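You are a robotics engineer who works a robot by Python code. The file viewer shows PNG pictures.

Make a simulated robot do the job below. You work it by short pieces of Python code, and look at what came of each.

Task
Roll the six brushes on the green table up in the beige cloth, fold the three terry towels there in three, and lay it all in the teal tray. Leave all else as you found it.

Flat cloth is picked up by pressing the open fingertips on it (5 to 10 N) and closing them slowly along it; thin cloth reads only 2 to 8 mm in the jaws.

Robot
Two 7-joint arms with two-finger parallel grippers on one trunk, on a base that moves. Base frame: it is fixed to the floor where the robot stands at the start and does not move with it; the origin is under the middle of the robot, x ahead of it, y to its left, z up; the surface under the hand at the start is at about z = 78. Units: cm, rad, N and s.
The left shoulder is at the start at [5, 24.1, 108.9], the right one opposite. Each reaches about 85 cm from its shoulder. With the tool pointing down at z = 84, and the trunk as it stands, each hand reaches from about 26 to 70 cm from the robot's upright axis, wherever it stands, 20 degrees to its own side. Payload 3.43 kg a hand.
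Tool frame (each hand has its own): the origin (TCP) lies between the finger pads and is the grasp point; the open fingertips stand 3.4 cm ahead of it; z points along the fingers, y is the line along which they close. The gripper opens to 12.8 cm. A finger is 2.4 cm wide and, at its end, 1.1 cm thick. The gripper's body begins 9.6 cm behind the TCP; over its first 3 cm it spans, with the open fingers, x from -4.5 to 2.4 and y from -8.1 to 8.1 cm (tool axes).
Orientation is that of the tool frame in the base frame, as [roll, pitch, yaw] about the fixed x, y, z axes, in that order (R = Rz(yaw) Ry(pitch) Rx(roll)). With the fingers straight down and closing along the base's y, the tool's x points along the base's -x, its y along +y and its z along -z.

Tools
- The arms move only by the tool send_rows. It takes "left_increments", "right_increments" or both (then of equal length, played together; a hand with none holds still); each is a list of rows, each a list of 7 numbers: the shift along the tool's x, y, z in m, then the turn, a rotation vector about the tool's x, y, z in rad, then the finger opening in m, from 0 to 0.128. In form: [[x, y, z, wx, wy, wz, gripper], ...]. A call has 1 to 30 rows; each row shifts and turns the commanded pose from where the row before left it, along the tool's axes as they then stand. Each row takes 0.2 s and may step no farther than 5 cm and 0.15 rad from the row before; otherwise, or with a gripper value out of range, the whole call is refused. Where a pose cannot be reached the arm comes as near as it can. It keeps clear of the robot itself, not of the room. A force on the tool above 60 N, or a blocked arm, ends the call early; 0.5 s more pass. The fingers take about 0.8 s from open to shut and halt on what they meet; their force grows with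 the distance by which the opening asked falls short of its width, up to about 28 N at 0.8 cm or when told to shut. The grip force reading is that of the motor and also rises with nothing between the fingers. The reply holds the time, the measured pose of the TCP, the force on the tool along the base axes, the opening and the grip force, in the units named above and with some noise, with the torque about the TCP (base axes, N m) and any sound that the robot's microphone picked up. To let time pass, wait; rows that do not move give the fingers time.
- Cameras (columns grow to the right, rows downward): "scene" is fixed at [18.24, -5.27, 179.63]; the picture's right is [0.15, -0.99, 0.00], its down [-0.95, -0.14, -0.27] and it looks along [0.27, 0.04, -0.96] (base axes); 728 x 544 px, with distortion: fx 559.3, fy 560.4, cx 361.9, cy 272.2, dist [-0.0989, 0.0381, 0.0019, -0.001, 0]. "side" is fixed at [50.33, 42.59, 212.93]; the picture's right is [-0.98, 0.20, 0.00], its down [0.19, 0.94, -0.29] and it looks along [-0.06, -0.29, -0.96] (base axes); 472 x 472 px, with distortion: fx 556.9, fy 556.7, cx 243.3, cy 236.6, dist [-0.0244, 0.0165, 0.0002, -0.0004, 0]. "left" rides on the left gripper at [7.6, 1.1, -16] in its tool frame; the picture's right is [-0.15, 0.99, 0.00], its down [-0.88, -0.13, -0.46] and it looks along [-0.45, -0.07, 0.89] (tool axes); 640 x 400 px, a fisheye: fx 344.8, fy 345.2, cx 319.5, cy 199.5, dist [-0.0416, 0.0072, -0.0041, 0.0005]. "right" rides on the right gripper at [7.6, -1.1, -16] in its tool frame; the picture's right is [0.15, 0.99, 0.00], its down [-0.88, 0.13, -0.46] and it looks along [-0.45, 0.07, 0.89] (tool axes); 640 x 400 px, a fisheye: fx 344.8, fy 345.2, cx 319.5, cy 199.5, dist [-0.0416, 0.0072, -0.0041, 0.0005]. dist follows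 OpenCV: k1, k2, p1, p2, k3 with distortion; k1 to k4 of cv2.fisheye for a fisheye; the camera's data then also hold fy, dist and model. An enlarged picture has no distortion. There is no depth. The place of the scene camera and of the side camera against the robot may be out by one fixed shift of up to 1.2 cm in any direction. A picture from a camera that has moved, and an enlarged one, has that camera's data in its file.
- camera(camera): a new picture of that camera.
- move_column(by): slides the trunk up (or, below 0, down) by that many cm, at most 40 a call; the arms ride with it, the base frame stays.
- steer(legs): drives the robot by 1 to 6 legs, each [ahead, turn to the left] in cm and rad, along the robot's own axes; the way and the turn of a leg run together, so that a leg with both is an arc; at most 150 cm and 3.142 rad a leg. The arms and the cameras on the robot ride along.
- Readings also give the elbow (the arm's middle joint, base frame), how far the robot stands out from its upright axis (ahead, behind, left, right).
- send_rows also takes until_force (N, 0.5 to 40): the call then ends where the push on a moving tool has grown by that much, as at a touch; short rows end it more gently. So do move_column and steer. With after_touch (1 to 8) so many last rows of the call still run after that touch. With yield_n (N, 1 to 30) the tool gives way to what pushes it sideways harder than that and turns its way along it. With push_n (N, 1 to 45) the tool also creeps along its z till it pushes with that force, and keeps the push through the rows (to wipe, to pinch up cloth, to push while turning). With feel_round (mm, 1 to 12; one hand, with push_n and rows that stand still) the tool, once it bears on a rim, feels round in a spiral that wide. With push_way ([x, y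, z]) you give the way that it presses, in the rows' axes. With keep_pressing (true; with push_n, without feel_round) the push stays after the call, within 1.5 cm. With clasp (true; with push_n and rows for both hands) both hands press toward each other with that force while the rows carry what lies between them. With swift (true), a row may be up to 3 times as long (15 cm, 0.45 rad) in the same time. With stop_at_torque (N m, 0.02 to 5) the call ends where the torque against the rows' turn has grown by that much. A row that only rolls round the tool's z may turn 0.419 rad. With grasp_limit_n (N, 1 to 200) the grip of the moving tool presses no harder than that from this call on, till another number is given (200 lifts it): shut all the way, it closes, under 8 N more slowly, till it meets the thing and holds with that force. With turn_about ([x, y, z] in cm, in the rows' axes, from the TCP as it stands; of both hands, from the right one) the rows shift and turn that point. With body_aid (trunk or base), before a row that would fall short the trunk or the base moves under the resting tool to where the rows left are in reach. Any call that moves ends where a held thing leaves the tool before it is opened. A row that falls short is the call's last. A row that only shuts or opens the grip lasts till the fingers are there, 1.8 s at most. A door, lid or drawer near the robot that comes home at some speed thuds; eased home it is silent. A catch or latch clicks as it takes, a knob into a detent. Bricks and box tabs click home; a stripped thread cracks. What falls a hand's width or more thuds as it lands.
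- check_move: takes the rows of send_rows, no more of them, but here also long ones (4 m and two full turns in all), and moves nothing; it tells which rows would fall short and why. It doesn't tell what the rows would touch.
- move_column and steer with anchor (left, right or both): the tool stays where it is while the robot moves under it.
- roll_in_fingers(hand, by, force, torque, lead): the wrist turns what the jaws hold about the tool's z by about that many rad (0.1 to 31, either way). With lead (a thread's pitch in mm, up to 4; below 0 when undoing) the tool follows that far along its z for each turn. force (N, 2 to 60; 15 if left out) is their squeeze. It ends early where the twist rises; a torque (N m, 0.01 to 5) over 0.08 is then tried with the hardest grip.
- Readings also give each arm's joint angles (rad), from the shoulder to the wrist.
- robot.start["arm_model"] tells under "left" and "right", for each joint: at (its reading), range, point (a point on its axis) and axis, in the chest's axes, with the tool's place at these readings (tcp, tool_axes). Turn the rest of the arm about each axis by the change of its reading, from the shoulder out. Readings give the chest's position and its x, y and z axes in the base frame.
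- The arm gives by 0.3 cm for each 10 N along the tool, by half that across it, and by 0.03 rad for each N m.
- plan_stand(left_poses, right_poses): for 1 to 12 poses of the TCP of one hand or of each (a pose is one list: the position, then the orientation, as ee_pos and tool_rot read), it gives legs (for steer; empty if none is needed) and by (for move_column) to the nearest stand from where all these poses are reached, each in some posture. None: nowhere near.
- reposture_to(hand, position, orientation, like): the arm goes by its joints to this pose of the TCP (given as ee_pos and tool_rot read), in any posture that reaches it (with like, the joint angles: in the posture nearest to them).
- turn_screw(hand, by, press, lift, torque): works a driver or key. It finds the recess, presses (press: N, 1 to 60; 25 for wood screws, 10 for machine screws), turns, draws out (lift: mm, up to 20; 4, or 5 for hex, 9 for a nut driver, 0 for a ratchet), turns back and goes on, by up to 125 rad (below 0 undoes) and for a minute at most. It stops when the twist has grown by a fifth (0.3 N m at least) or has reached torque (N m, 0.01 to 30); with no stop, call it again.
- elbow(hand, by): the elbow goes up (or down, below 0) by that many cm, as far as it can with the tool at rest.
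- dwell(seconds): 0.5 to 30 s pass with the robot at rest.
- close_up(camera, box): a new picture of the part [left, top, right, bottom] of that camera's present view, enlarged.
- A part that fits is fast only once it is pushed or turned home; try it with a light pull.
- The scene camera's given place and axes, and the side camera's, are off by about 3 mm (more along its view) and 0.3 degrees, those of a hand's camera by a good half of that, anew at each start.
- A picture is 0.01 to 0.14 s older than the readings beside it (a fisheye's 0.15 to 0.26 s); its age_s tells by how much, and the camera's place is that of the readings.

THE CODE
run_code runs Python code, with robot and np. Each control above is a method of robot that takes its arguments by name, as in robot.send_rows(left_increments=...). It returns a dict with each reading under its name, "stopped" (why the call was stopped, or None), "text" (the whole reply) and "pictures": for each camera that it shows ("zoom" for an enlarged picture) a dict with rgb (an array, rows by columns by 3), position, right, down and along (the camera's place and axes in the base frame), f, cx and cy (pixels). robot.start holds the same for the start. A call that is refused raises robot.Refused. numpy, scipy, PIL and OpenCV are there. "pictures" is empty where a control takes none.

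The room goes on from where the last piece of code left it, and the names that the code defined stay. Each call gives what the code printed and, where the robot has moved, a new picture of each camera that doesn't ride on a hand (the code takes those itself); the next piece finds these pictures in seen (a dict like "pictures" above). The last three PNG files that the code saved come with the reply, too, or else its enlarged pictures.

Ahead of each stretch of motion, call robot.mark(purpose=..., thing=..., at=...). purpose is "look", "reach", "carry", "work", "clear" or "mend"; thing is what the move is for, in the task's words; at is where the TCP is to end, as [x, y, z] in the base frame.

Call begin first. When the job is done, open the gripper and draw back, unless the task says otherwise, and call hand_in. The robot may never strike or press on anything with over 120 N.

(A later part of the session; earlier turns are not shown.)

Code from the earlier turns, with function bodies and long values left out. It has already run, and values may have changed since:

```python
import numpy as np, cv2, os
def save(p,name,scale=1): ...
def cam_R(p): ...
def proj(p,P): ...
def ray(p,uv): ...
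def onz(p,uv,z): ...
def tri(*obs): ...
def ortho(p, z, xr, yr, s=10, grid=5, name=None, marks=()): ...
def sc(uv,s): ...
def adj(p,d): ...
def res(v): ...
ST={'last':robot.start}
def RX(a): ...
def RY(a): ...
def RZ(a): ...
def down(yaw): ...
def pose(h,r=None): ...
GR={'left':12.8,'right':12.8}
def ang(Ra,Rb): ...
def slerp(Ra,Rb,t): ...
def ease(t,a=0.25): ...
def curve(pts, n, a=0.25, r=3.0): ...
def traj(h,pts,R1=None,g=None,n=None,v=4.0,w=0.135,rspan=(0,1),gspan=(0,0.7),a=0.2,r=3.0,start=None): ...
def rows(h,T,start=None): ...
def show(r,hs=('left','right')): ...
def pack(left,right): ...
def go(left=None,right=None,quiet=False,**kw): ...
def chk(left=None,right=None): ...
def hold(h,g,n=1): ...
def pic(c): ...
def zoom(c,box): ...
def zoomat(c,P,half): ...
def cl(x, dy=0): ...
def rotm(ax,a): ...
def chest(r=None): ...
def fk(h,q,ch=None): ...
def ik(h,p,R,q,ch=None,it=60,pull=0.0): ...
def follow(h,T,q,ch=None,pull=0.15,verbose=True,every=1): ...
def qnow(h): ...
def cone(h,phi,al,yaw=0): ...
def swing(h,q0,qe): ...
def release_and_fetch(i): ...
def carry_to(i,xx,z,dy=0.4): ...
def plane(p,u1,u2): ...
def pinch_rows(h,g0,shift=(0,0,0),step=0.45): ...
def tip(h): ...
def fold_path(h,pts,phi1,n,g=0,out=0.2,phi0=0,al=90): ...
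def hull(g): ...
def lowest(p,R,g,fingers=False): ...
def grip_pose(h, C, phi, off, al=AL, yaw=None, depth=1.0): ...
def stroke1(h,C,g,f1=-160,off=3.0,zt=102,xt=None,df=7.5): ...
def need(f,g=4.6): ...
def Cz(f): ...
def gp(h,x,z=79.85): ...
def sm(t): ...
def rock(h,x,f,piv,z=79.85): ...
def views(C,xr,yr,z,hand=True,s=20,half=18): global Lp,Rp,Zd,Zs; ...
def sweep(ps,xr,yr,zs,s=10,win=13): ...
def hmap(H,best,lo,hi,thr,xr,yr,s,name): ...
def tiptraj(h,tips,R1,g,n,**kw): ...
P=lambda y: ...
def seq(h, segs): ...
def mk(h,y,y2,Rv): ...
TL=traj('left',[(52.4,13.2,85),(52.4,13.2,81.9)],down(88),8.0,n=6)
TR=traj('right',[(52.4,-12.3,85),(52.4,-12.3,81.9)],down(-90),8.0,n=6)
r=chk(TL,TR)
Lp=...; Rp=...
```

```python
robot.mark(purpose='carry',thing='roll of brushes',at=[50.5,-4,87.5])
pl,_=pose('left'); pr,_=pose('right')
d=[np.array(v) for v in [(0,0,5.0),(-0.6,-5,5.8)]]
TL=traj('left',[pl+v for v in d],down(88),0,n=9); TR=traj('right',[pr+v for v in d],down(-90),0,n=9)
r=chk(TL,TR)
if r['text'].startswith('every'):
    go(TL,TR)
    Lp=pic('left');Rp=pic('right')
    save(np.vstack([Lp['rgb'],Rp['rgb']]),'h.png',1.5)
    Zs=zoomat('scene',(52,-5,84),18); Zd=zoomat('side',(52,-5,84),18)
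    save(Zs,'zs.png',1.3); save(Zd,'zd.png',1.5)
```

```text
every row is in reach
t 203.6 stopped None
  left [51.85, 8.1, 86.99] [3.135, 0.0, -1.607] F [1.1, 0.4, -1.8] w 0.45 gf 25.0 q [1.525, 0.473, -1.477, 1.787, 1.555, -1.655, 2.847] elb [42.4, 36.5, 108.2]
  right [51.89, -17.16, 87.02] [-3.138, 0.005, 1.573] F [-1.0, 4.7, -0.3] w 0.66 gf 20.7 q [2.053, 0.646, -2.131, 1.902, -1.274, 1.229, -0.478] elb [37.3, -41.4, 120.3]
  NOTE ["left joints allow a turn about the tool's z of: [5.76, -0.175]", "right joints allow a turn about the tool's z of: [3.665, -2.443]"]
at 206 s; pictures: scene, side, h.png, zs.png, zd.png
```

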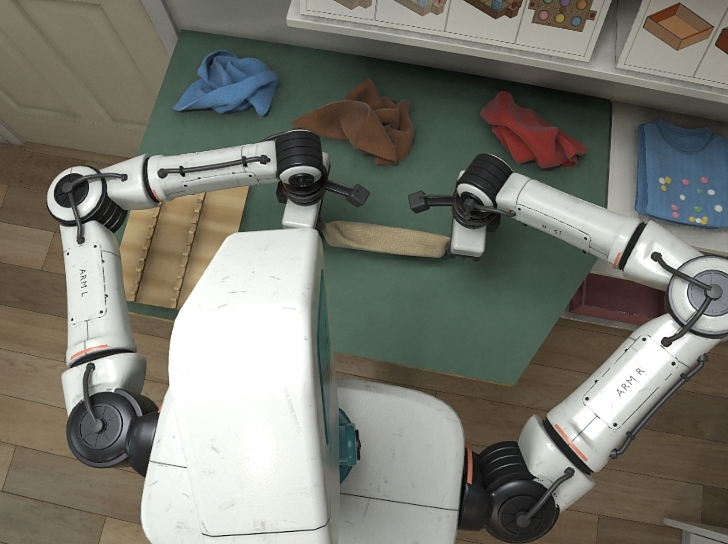

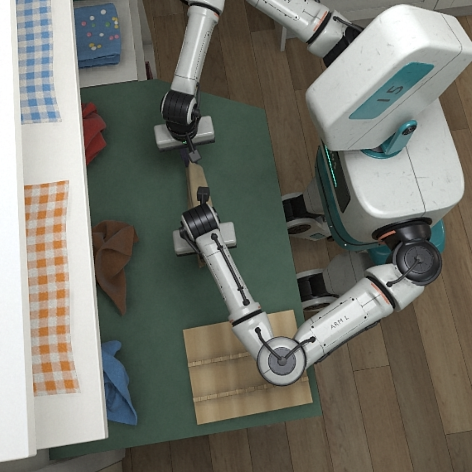

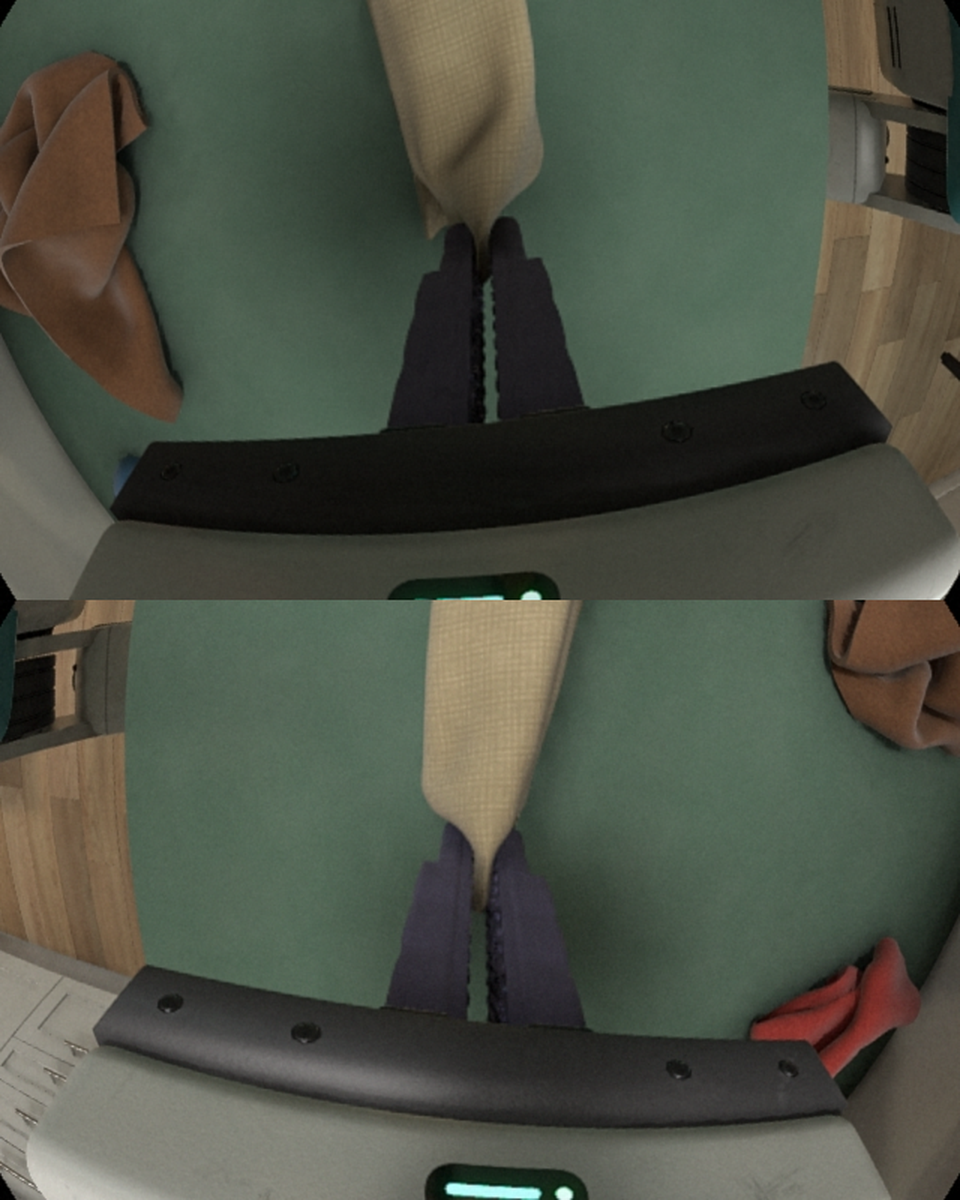

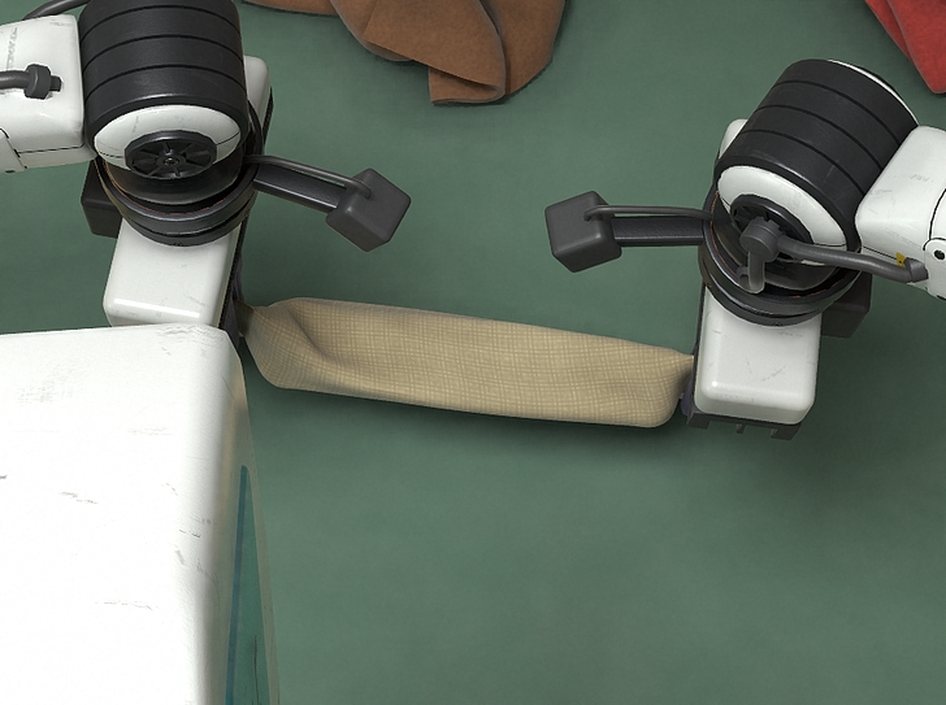

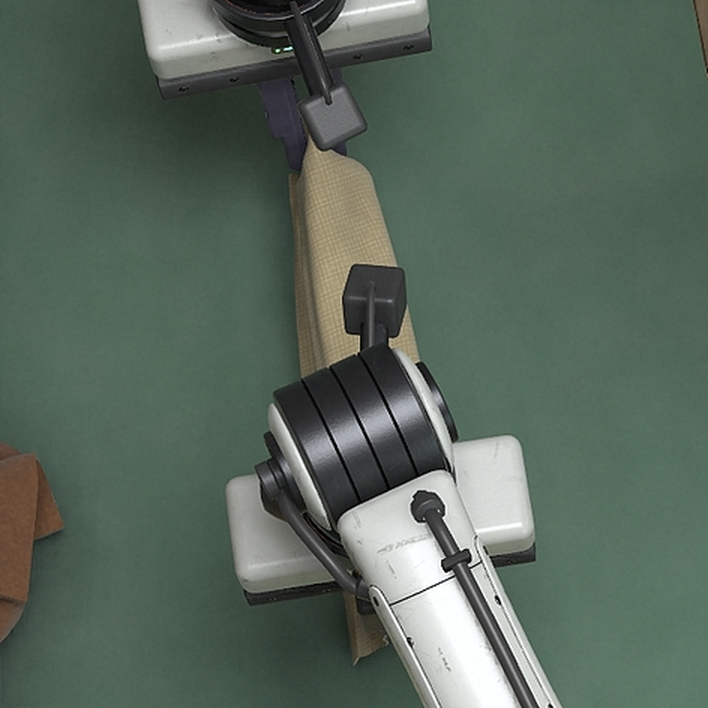

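```python
def formation(Cs,yaws,n,a=0.2,r=3.0,span=(0,1)):
    # rigid two-hand move: centre along Cs, turned about z by yaws (deg) over span
    pl,Rl=pose('left'); pr,Rr=pose('right'); c0=(pl+pr)/2
    P,u,_=curve([c0]+list(Cs),n,a,r); TL=[];TR=[]
    for c,t in zip(P,u):
        Q=RZ(yaws*np.clip((t-span[0])/(span[1]-span[0]),0,1))
        TL.append((c+Q@(pl-c0),Q@Rl,GR['left'])); TR.append((c+Q@(pr-c0),Q@Rr,GR['right']))
    return TL,TR
fw=np.array([np.cos(np.radians(18)),-np.sin(np.radians(18)),0]); C=np.array([57.5,-28.5,81.85])
robot.mark(purpose='carry',thing='roll of brushes',at=[53.6,-40.5,81.9])
TL,TR=formation([C-8.5*fw+(0,0,5.4),C-6*fw+(0,0,3.2),C-1.0*fw+(0,0,0.3),C],-18,22,span=(0,0.68),r=3)
follow('left',TL,qnow('left'),every=4); follow('right',TR,qnow('right'),every=7)
r=chk(TL,TR)
```

```text
0 [51.9  7.9 87. ] [ 1.63  0.47 -1.6   1.79  1.63 -1.56  2.85] err 0.00 0.000 margin 0.16 elb [ 42.  36. 111.] wr [ 52.   8. 111.]
4 [52.2  3.2 87. ] [ 1.76  0.31 -1.76  1.68  1.75 -1.43  2.8 ] err 0.00 0.000 margin 0.20 elb [ 44.  32. 115.] wr [ 52.   3. 111.]
8 [52.7 -4.  87.1] [ 1.75  0.08 -1.75  1.46  1.77 -1.43  2.71] err 0.00 0.000 margin 0.29 elb [ 45.  25. 115.] wr [ 53.  -4. 111.]
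12 [ 53.2 -11.3  87.2] [ 1.69 -0.16 -1.68  1.17  1.73 -1.5   2.57] err 0.00 0.000 margin 0.24 elb [ 44.  17. 113.] wr [ 53. -11. 111.]
16 [ 57.2 -15.1  84.1] [ 1.54 -0.39 -1.59  0.71  1.56 -1.55  2.32] err 0.00 0.000 margin 0.01 elb [ 42.  11. 108.] wr [ 57. -15. 108.]
17 [ 58.7 -15.6  83.2] [ 1.45 -0.4  -1.39  0.6   1.32 -1.6   2.28] err 2.01 0.069 margin 0.00 elb [ 42.  10. 106.] wr [ 60. -14. 107.]
18 [ 59.8 -16.   82.5] [ 1.45 -0.4  -1.4   0.53  1.32 -1.57  2.26] err 3.60 0.119 margin 0.00 elb [ 42.  10. 106.] wr [ 61. -13. 106.]
19 [ 60.7 -16.2  82.1] [ 1.45 -0.4  -1.4   0.49  1.32 -1.55  2.25] err 4.54 0.146 margin 0.00 elb [ 42.  10. 106.] wr [ 62. -12. 106.]
20 [ 61.2 -16.4  81.9] [ 1.45 -0.4  -1.4   0.47  1.32 -1.54  2.24] err 5.04 0.160 margin 0.00 elb [ 42.  10. 106.] wr [ 62. -11. 106.]
21 [ 61.4 -16.5  81.8] [ 1.45 -0.4  -1.4   0.47  1.32 -1.53  2.24] err 5.20 0.164 margin 0.00 elb [ 42.  10. 106.] wr [ 63. -11. 106.]
0 [ 51.8 -17.4  87. ] [ 1.89  0.72 -1.92  1.91 -1.38  1.37 -0.44] err 0.00 0.000 margin 0.61 elb [ 38. -43. 116.] wr [ 52. -17. 111.]
7 [ 48.8 -27.1  87.1] [ 1.72  1.08 -1.7   2.05 -1.51  1.55 -0.46] err 0.00 0.000 margin 0.46 elb [ 30. -51. 111.] wr [ 49. -27. 111.]
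14 [ 46.7 -38.3  86.1] [ 1.55  1.39 -1.53  2.02 -1.57  1.59 -0.63] err 0.00 0.000 margin 0.41 elb [ 21. -54. 109.] wr [ 47. -38. 110.]
21 [ 53.6 -40.5  81.9] [ 1.45  1.22 -1.54  1.7  -1.62  1.5  -0.78] err 0.00 0.000 margin 0.51 elb [ 26. -53. 108.] wr [ 54. -40. 105.]
left hand would fall short: row 16, 17, 18, 19, 20, 21 (row 16: the arm would meet the robot's body; short by 0.9 cm and 0.0 rad; no clear posture reaches the last pose from here; it does with the base 20.0 cm ahead and 0.0 to the left; it does with the tool turned by [-0.471, -0.227, 0.0] rad about the base axes; with body_aid the robot looks for a place from which the rows are in reach)
at 206 s; pictures: scene, side
```

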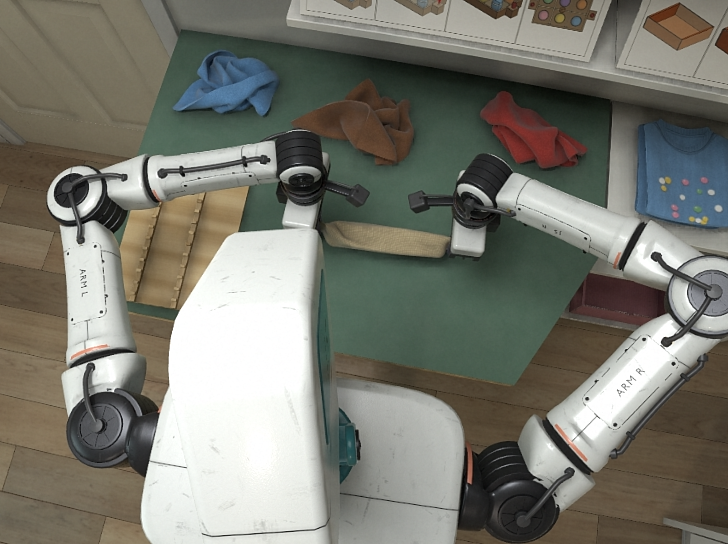

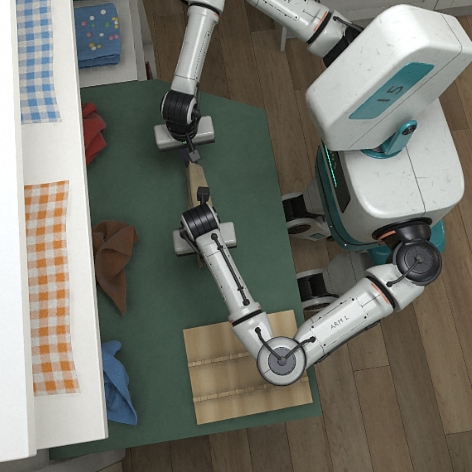

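```python
def slant(T,h,deg,span=(0,0.7),piv=2.2):
    out=[];n=len(T)
    for i,(p,R,g) in enumerate(T):
        t=np.clip(((i+1)/n-span[0])/(span[1]-span[0]),0,1); t=t*t*(3-2*t)
        # turn about the closing axis so the body goes toward -x of the tool (away from the camera)
        R2=R@RY(deg*t); c=p+piv*R[:,2]
        out.append((c-piv*R2[:,2],R2,g))
    return out
C=np.array([56.5,-28.0,81.95])
TL,TR=formation([C-8.5*fw+(0,0,5.4),C-6*fw+(0,0,3.2),C-1.0*fw+(0,0,0.3),C],-18,22,span=(0,0.68),r=3)
TL=slant(TL,'left',24)
print(TL[-1][1].round(2),TL[-1][0])
follow('left',TL,qnow('left'),every=4)
r=chk(TL,TR)
print(ST['last']['text'])
```

```text
[[-0.31 -0.94 -0.15]
 [-0.86  0.34 -0.38]
 [ 0.41  0.01 -0.91]] [ 60.68982285 -15.14108682  81.74480414]
0 [51.9  7.9 87. ] [ 1.62  0.47 -1.59  1.79  1.63 -1.56  2.84] err 0.00 0.000 margin 0.16 elb [ 42.  37. 111.] wr [ 52.   8. 111.]
4 [52.   3.5 87.1] [ 1.71  0.4  -1.71  1.73  1.73 -1.38  2.77] err 0.00 0.000 margin 0.23 elb [ 43.  34. 113.] wr [ 52.   6. 111.]
8 [52.3 -3.2 87.1] [ 1.64  0.3  -1.63  1.61  1.76 -1.3   2.65] err 0.00 0.000 margin 0.35 elb [ 44.  31. 111.] wr [ 54.   3. 110.]
12 [ 52.6 -10.1  87.1] [ 1.53  0.14 -1.53  1.42  1.77 -1.28  2.5 ] err 0.00 0.000 margin 0.51 elb [ 45.  27. 108.] wr [ 56.  -2. 109.]
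16 [ 56.6 -13.8  84. ] [ 1.42 -0.04 -1.46  1.07  1.7  -1.33  2.28] err 0.00 0.000 margin 0.36 elb [ 45.  21. 105.] wr [ 60.  -5. 106.]
20 [ 60.5 -15.1  81.8] [ 1.38 -0.21 -1.38  0.7   1.64 -1.37  2.07] err 0.00 0.000 margin 0.19 elb [ 43.  16. 104.] wr [ 64.  -6. 103.]
21 [ 60.7 -15.1  81.7] [ 1.38 -0.22 -1.37  0.67  1.63 -1.37  2.06] err 0.00 0.000 margin 0.18 elb [ 43.  16. 104.] wr [ 64.  -6. 103.]
every row is in reach
time: 203.6
left_ee_pos: [51.85, 8.1, 86.99]
left_tool_rot: [3.135, 0.0, -1.607]
left_wrist_force: [1.1, 0.4, -1.8]
left_torque: [-0.59, 0.17, 0.13]
left_gripper_width: 0.45
left_gripper_force: 25.0
left_joint angles: [1.525, 0.473, -1.477, 1.787, 1.555, -1.655, 2.847]
left_elbow: [42.4, 36.5, 108.2]
right_ee_pos: [51.89, -17.16, 87.02]
right_tool_rot: [-3.138, 0.005, 1.573]
right_wrist_force: [-1.0, 4.7, -0.3]
right_torque: [-0.44, -0.24, 0.11]
right_gripper_width: 0.66
right_gripper_force: 20.7
right_joint angles: [2.053, 0.646, -2.131, 1.902, -1.274, 1.229, -0.478]
right_elbow: [37.3, -41.4, 120.3]
left joints allow a turn about the tool's z of: [5.76, -0.175]
right joints allow a turn about the tool's z of: [3.665, -2.443]
trunk travel left (down, up): [-26.5, 13.7]
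robot x, y, heading: [9.01, -0.11, 0.002]
stands out: [50.0, 28.0, 42.0, 48.0]
chest position: [8.96, 0.01, 109.3]
chest axes: [[1.0, 0.0, 0.0], [0.0, 1.0, -0.0001], [0.0, 0.0001, 1.0]]
at 207 s; pictures: scene, side
```

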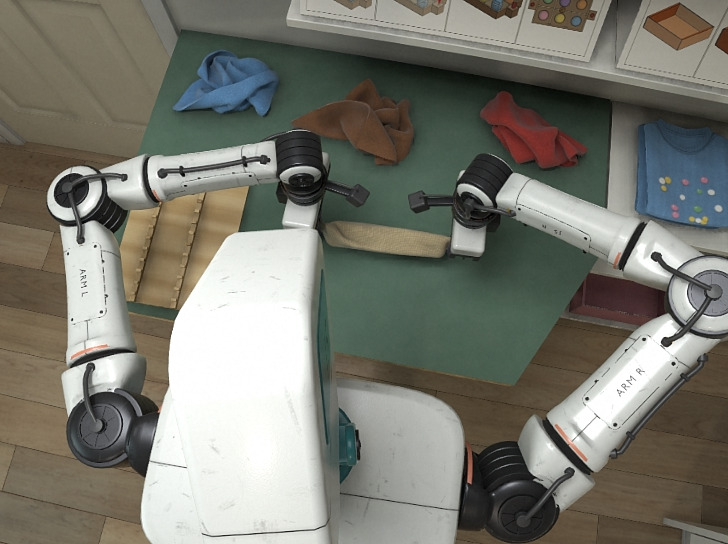

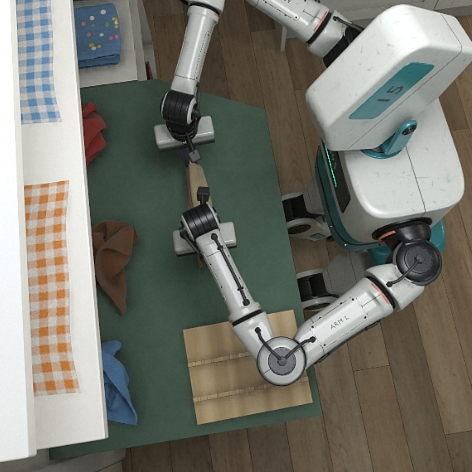

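```python
n=len(TL); TL=[(p+np.array([0,0,0.3*min(1,(i+1)/12)]),R,g) for i,(p,R,g) in enumerate(TL)]
robot.mark(purpose='carry',thing='roll of brushes',at=list(np.round(TR[-1][0],1)))
go(TL,TR)
Lp=pic('left');Rp=pic('right')
save(np.vstack([Lp['rgb'],Rp['rgb']]),'h.png',1.5)
Zs=zoomat('scene',(56,-28,80),18); Zd=zoomat('side',(56,-28,80),18)
save(Zs,'zs.png',1.3); save(Zd,'zd.png',1.5)
```

```text
t 212.1 stopped None
  left [60.57, -15.16, 81.83] [3.128, -0.41, -1.915] F [0.1, -0.2, -0.1] w 0.45 gf 24.9 q [1.382, -0.222, -1.377, 0.668, 1.641, -1.379, 2.061] elb [43.3, 15.4, 104.1]
  right [52.52, -40.05, 81.97] [-3.131, 0.009, 1.255] F [-2.6, 1.9, 1.1] w 0.66 gf 20.7 q [1.944, 1.194, -2.157, 1.752, -1.477, 1.328, -0.747] elb [26.4, -52.3, 113.0]
  NOTE ["left joints allow a turn about the tool's z of: [5.061, -0.873]", "right joints allow a turn about the tool's z of: [3.665, -2.269]"]
at 212 s; pictures: scene, side, h.png, zs.png, zd.png
```

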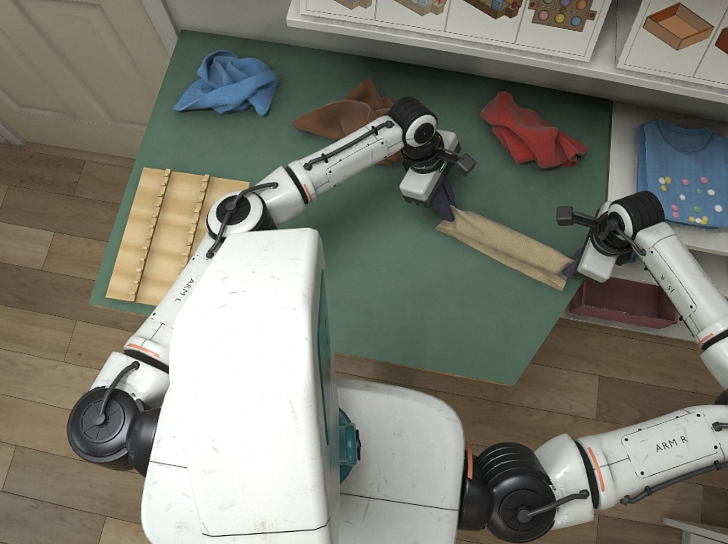

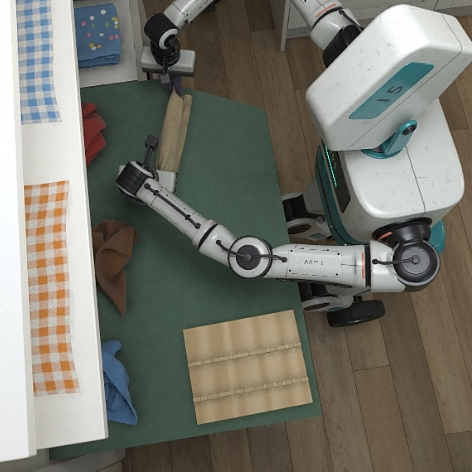

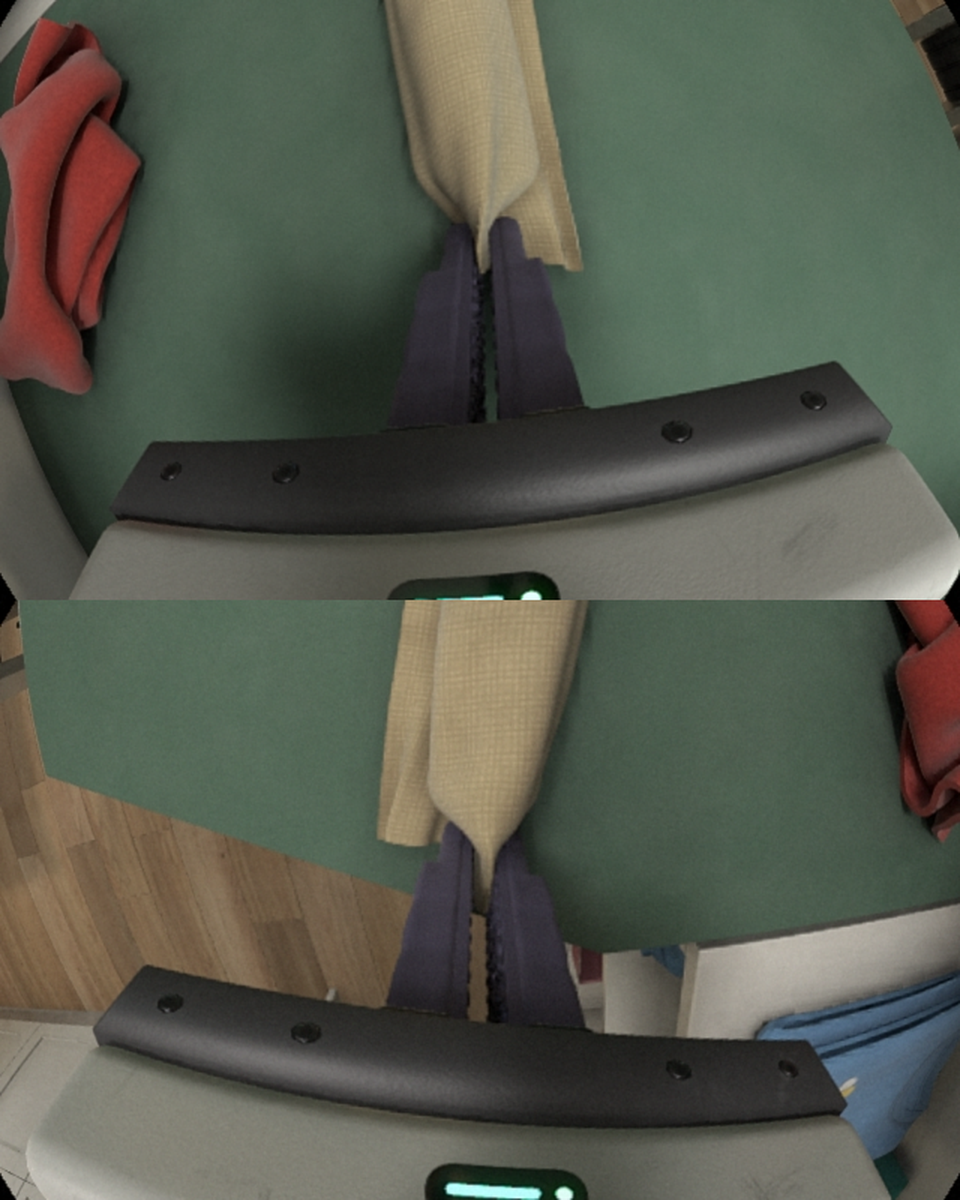

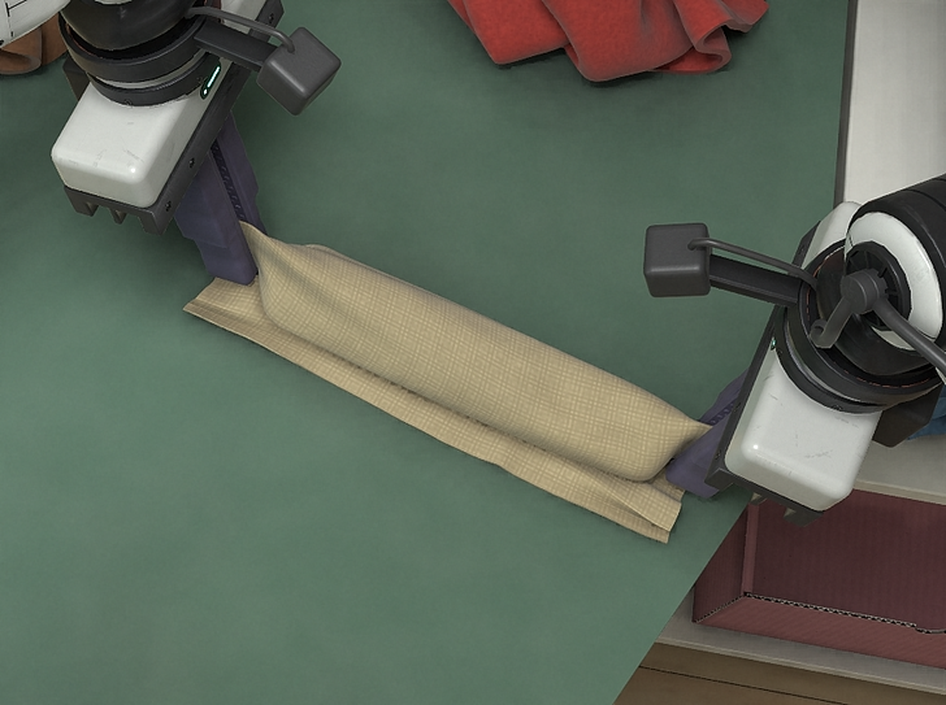

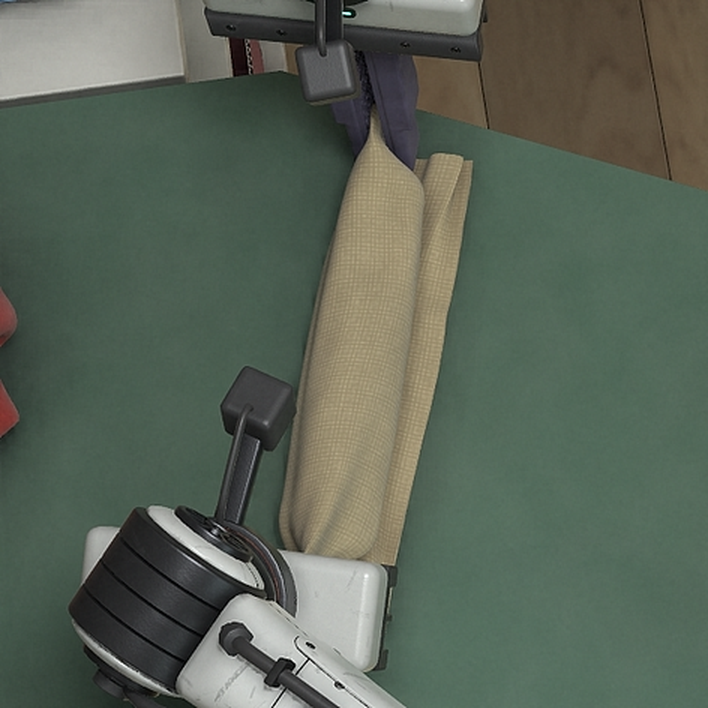

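```python
Zr=zoomat('scene',(81,-31,80),13); Zb=zoomat('scene',(82,33,80),13); Zn=zoomat('side',(76,6,80),14)
save(Zr,'zr.png',1.6); save(Zb,'zb.png',1.6); save(Zn,'zn.png',2)
```

```text
at 212 s; pictures: zr.png, zb.png, zn.png
```

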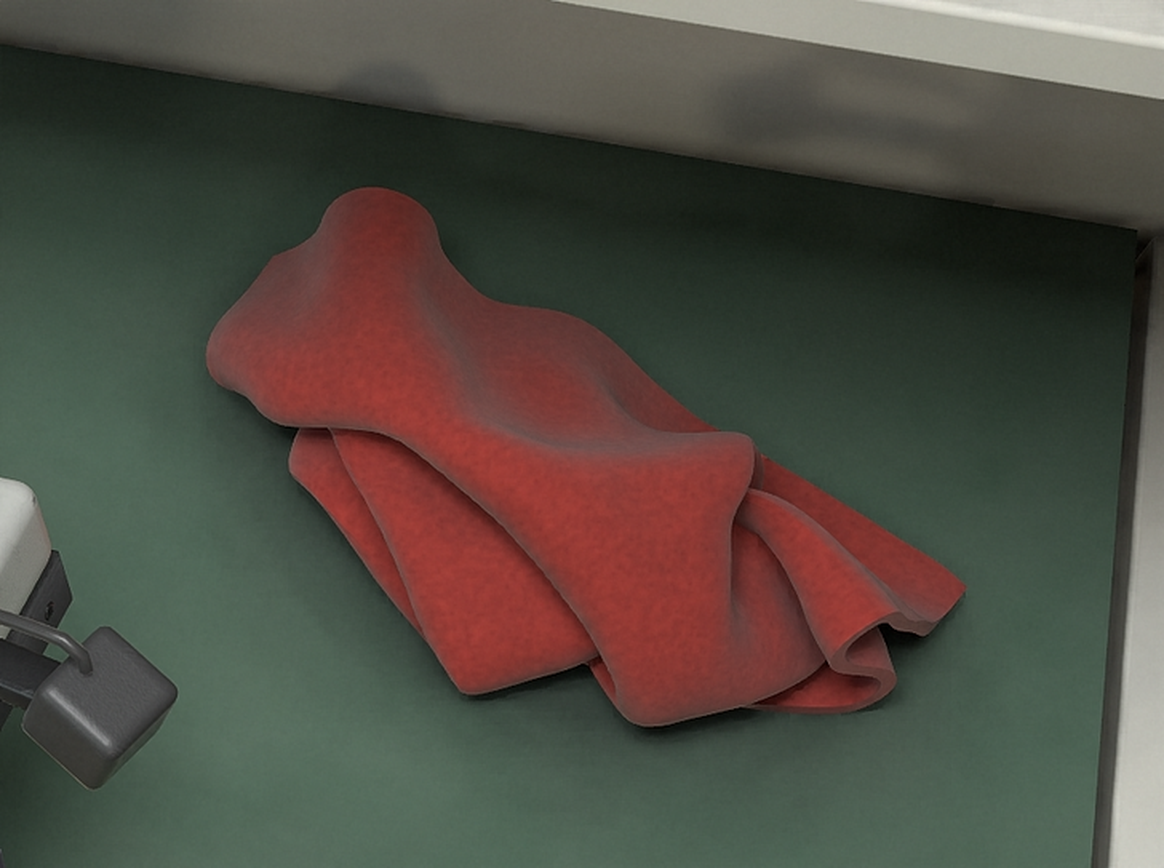

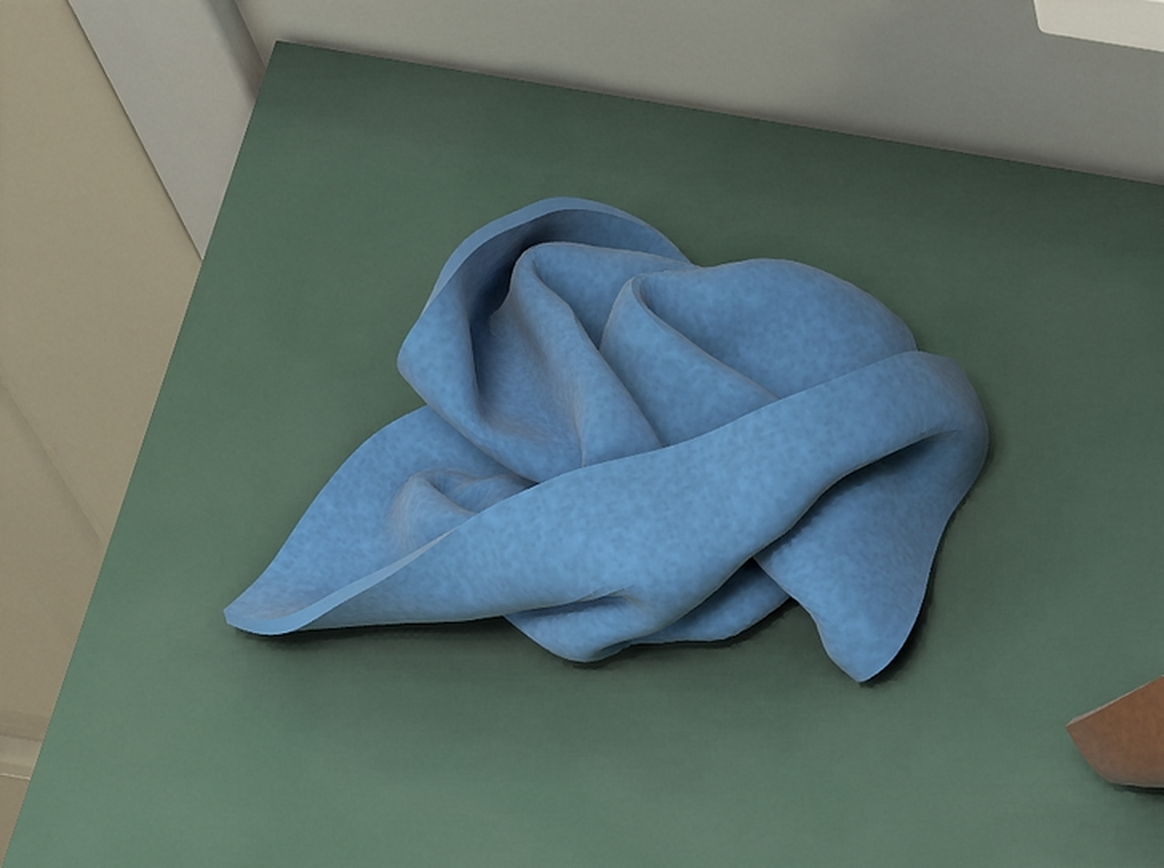

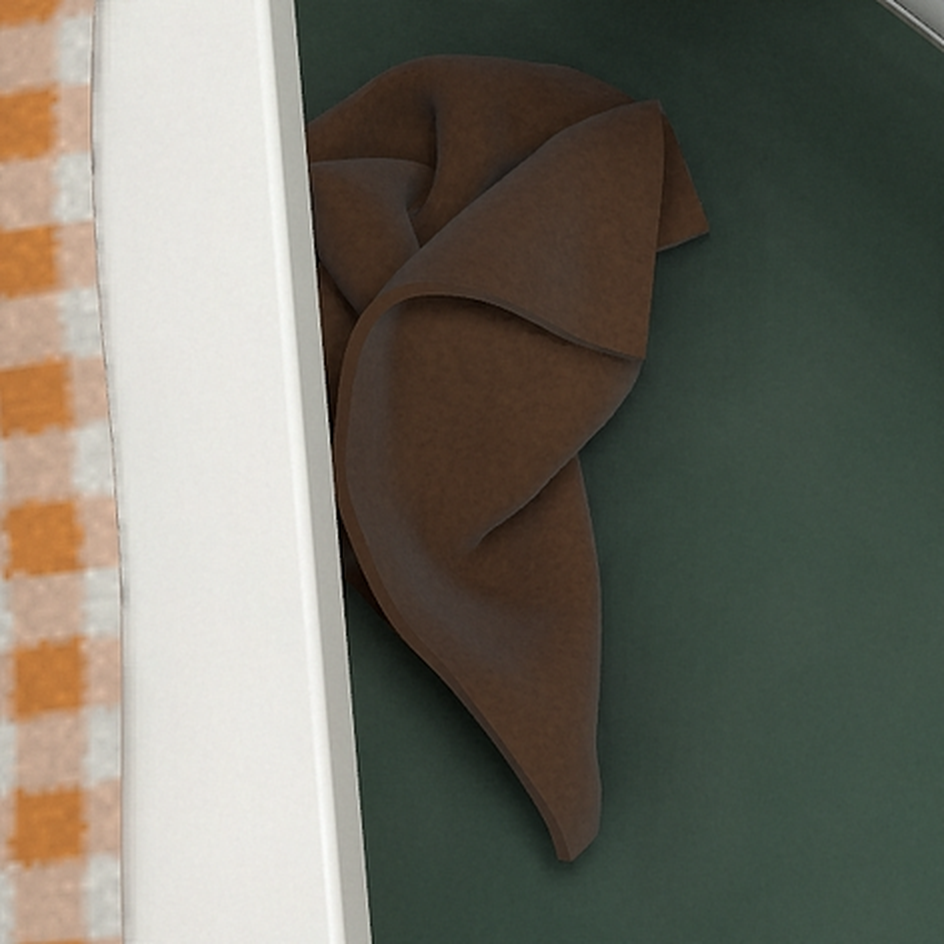

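```python
robot.mark(purpose='clear',thing='roll of brushes',at=[64,24,93])
pl,Rl=pose('left'); pr,Rr=pose('right')
up=np.array([0,0,1.0])
TL=traj('left',[pl+0.4*up],None,6.0,n=5,gspan=(0,1),a=0.05); TR=traj('right',[pr+0.4*up],None,6.0,n=5,gspan=(0,1),a=0.05)
RA=cone('left',0,55,30)
TL+=traj('left',[pl-7*Rl[:,2]+up,(58,8,94),(65,24,92)],RA,4.0,n=18,start=TL[-1],rspan=(0.15,1),gspan=(0.3,0.9),r=6)
TR+=traj('right',[pr+8*up,(56,-26,94)],cone('right',0,70,-45),4.0,n=18,start=TR[-1],rspan=(0.3,1),gspan=(0.4,0.9),r=6)
follow('left',TL,qnow('left'),every=4); follow('right',TR,qnow('right'),every=4)
r=chk(TL,TR)
if r['text'].startswith('every'):
    go(TL,TR)
    Zs=zoomat('scene',(77,5,80),15); Zd=zoomat('side',(77,5,80),15); Lp=pic('left'); Rp=pic('right')
    save(Zs,'zs.png',1.6); save(np.vstack([Lp['rgb'],Rp['rgb']]),'h.png',1.5)
    save(zoomat('scene',(56,-28,80),16),'roll.png',1.3)
```

```text
0 [ 60.6 -15.2  81.9] [ 1.38 -0.22 -1.37  0.67  1.63 -1.38  2.06] err 0.00 0.000 margin 0.18 elb [ 43.  15. 104.] wr [ 64.  -6. 104.]
4 [ 60.6 -15.2  82.2] [ 1.38 -0.22 -1.36  0.67  1.62 -1.39  2.07] err 0.00 0.000 margin 0.18 elb [ 43.  15. 104.] wr [ 64.  -6. 104.]
8 [ 61.2 -12.   88.2] [ 1.49 -0.11 -1.35  0.81  1.71 -1.47  2.12] err 0.00 0.000 margin 0.29 elb [ 44.  19. 107.] wr [ 65.  -3. 110.]
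12 [59.5 -0.3 92.1] [ 1.53  0.42 -1.39  1.46  1.78 -1.33  2.53] err 0.00 0.000 margin 0.47 elb [ 43.  35. 109.] wr [ 60.  10. 113.]
16 [59.8 11.9 93.5] [ 1.57  0.82 -1.43  1.71  1.82 -1.22  2.65] err 0.00 0.000 margin 0.35 elb [ 36.  46. 110.] wr [ 57.  24. 114.]
20 [64.3 22.4 92.2] [ 1.49  1.01 -1.38  1.61  1.82 -1.16  2.6 ] err 0.00 0.000 margin 0.40 elb [ 32.  49. 108.] wr [ 58.  34. 112.]
22 [65. 24. 92.] [ 1.46  1.02 -1.35  1.58  1.82 -1.16  2.6 ] err 0.00 0.000 margin 0.41 elb [ 32.  50. 108.] wr [ 58.  36. 111.]
0 [ 52.5 -40.   82. ] [ 1.72  1.23 -1.87  1.75 -1.55  1.42 -0.74] err 0.00 0.000 margin 0.59 elb [ 26. -53. 110.] wr [ 53. -40. 106.]
4 [ 52.5 -40.   82.4] [ 1.5   1.24 -1.59  1.75 -1.61  1.5  -0.74] err 0.00 0.000 margin 0.50 elb [ 26. -53. 108.] wr [ 53. -40. 106.]
8 [ 52.5 -40.   85.6] [ 1.56  1.25 -1.55  1.76 -1.57  1.59 -0.74] err 0.00 0.000 margin 0.42 elb [ 26. -53. 109.] wr [ 53. -40. 109.]
12 [ 53.2 -37.3  90.4] [ 1.7   1.23 -1.58  1.78 -1.48  1.62 -0.61] err 0.00 0.000 margin 0.39 elb [ 26. -53. 111.] wr [ 53. -38. 114.]
16 [ 54.6 -31.8  92.3] [ 1.71  1.2  -1.54  1.85 -1.43  1.51 -0.32] err 0.00 0.000 margin 0.49 elb [ 27. -52. 111.] wr [ 52. -36. 115.]
20 [ 55.8 -26.8  93.8] [ 1.68  1.16 -1.48  1.93 -1.46  1.4  -0.03] err 0.00 0.000 margin 0.58 elb [ 28. -52. 111.] wr [ 50. -32. 116.]
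22 [ 56. -26.  94.] [ 1.67  1.15 -1.47  1.94 -1.47  1.39  0.02] err 0.00 0.000 margin 0.57 elb [ 28. -52. 111.] wr [ 50. -32. 116.]
every row is in reach
t 219.8 stopped None
  left [65.16, 24.09, 91.82] [-3.138, -0.614, -1.054] F [-1.3, 0.0, 1.1] w 4.13 gf 0.1 q [1.302, 0.991, -1.134, 1.571, 1.726, -1.243, 2.601] elb [32.0, 49.1, 105.3]
  right [55.96, -26.07, 94.04] [-3.142, -0.351, 0.792] F [1.7, 2.0, -1.1] w 3.88 gf 0.2 q [2.079, 1.129, -1.962, 1.941, -1.339, 1.213, -0.024] elb [27.4, -51.3, 116.0]
  NOTE ["left joints allow a turn about the tool's z of: [5.585, -0.349]", "right joints allow a turn about the tool's z of: [2.967, -2.967]"]
at 220 s; pictures: scene, side, zs.png, h.png, roll.png
```

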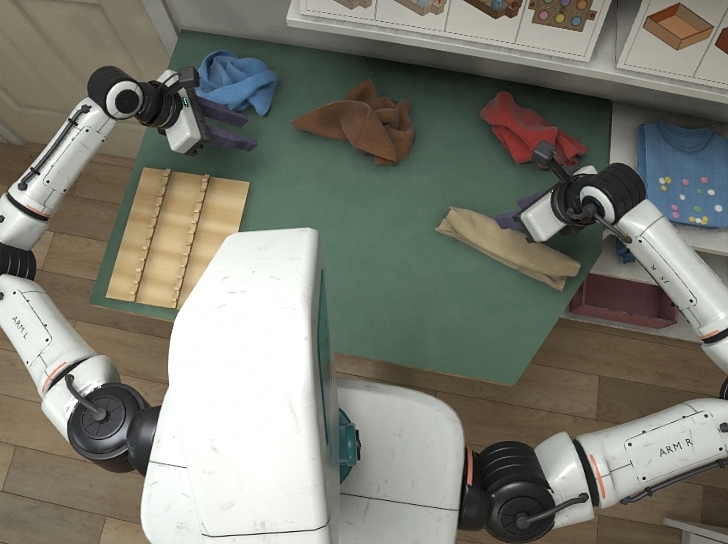

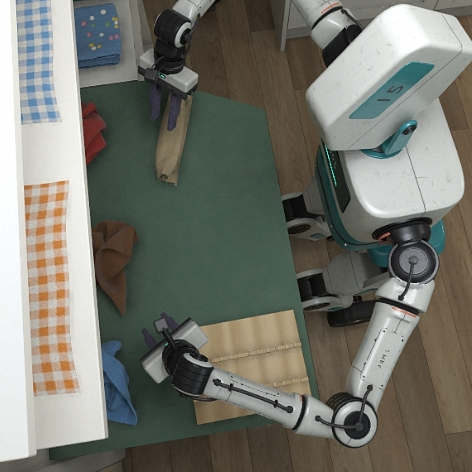

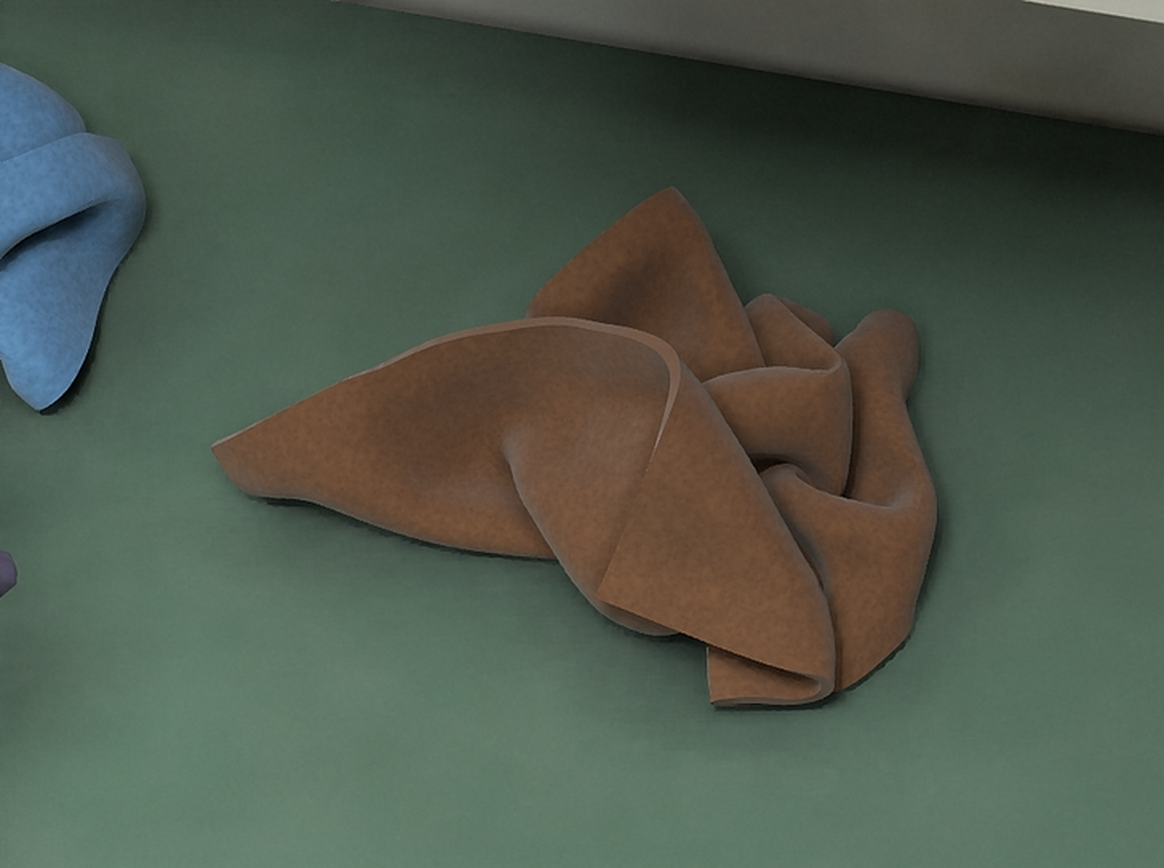

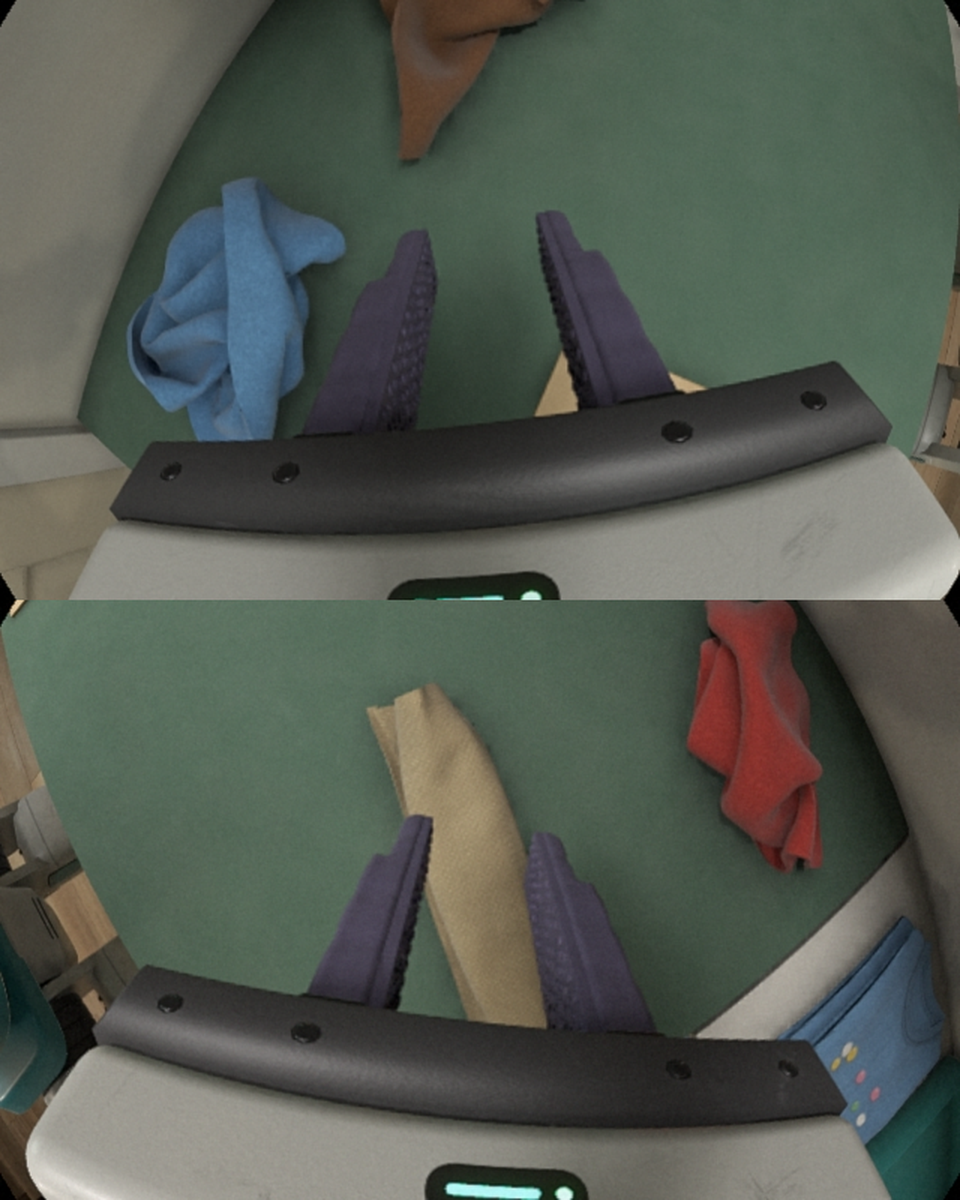

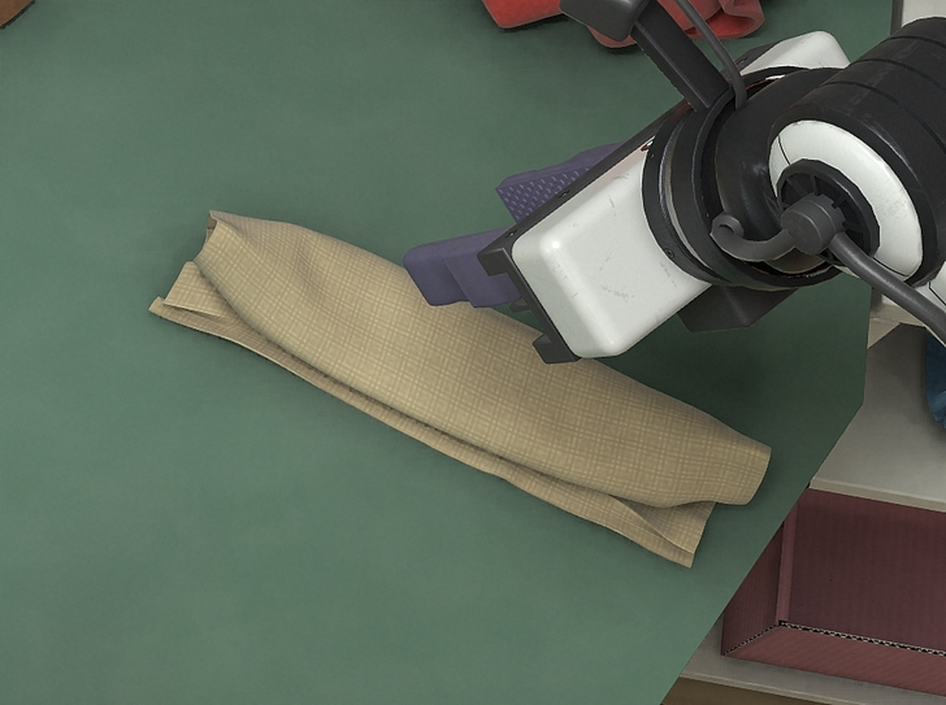

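```python
Zs=zoomat('scene',(73,0,80),7); Zd=zoomat('side',(73,0,80),8); Zr=zoomat('right',(73,0,80),12) 
save(Zs,'zs.png',1.6); save(np.clip(Zd['rgb'].astype(float)*1.8,0,255).astype(np.uint8),'zd.png',2)
Zl=zoom('left',[200,0,400,125]); save(Zl,'zl.png',1.6)
```

```text
at 220 s; pictures: zs.png, zd.png, zl.png
```

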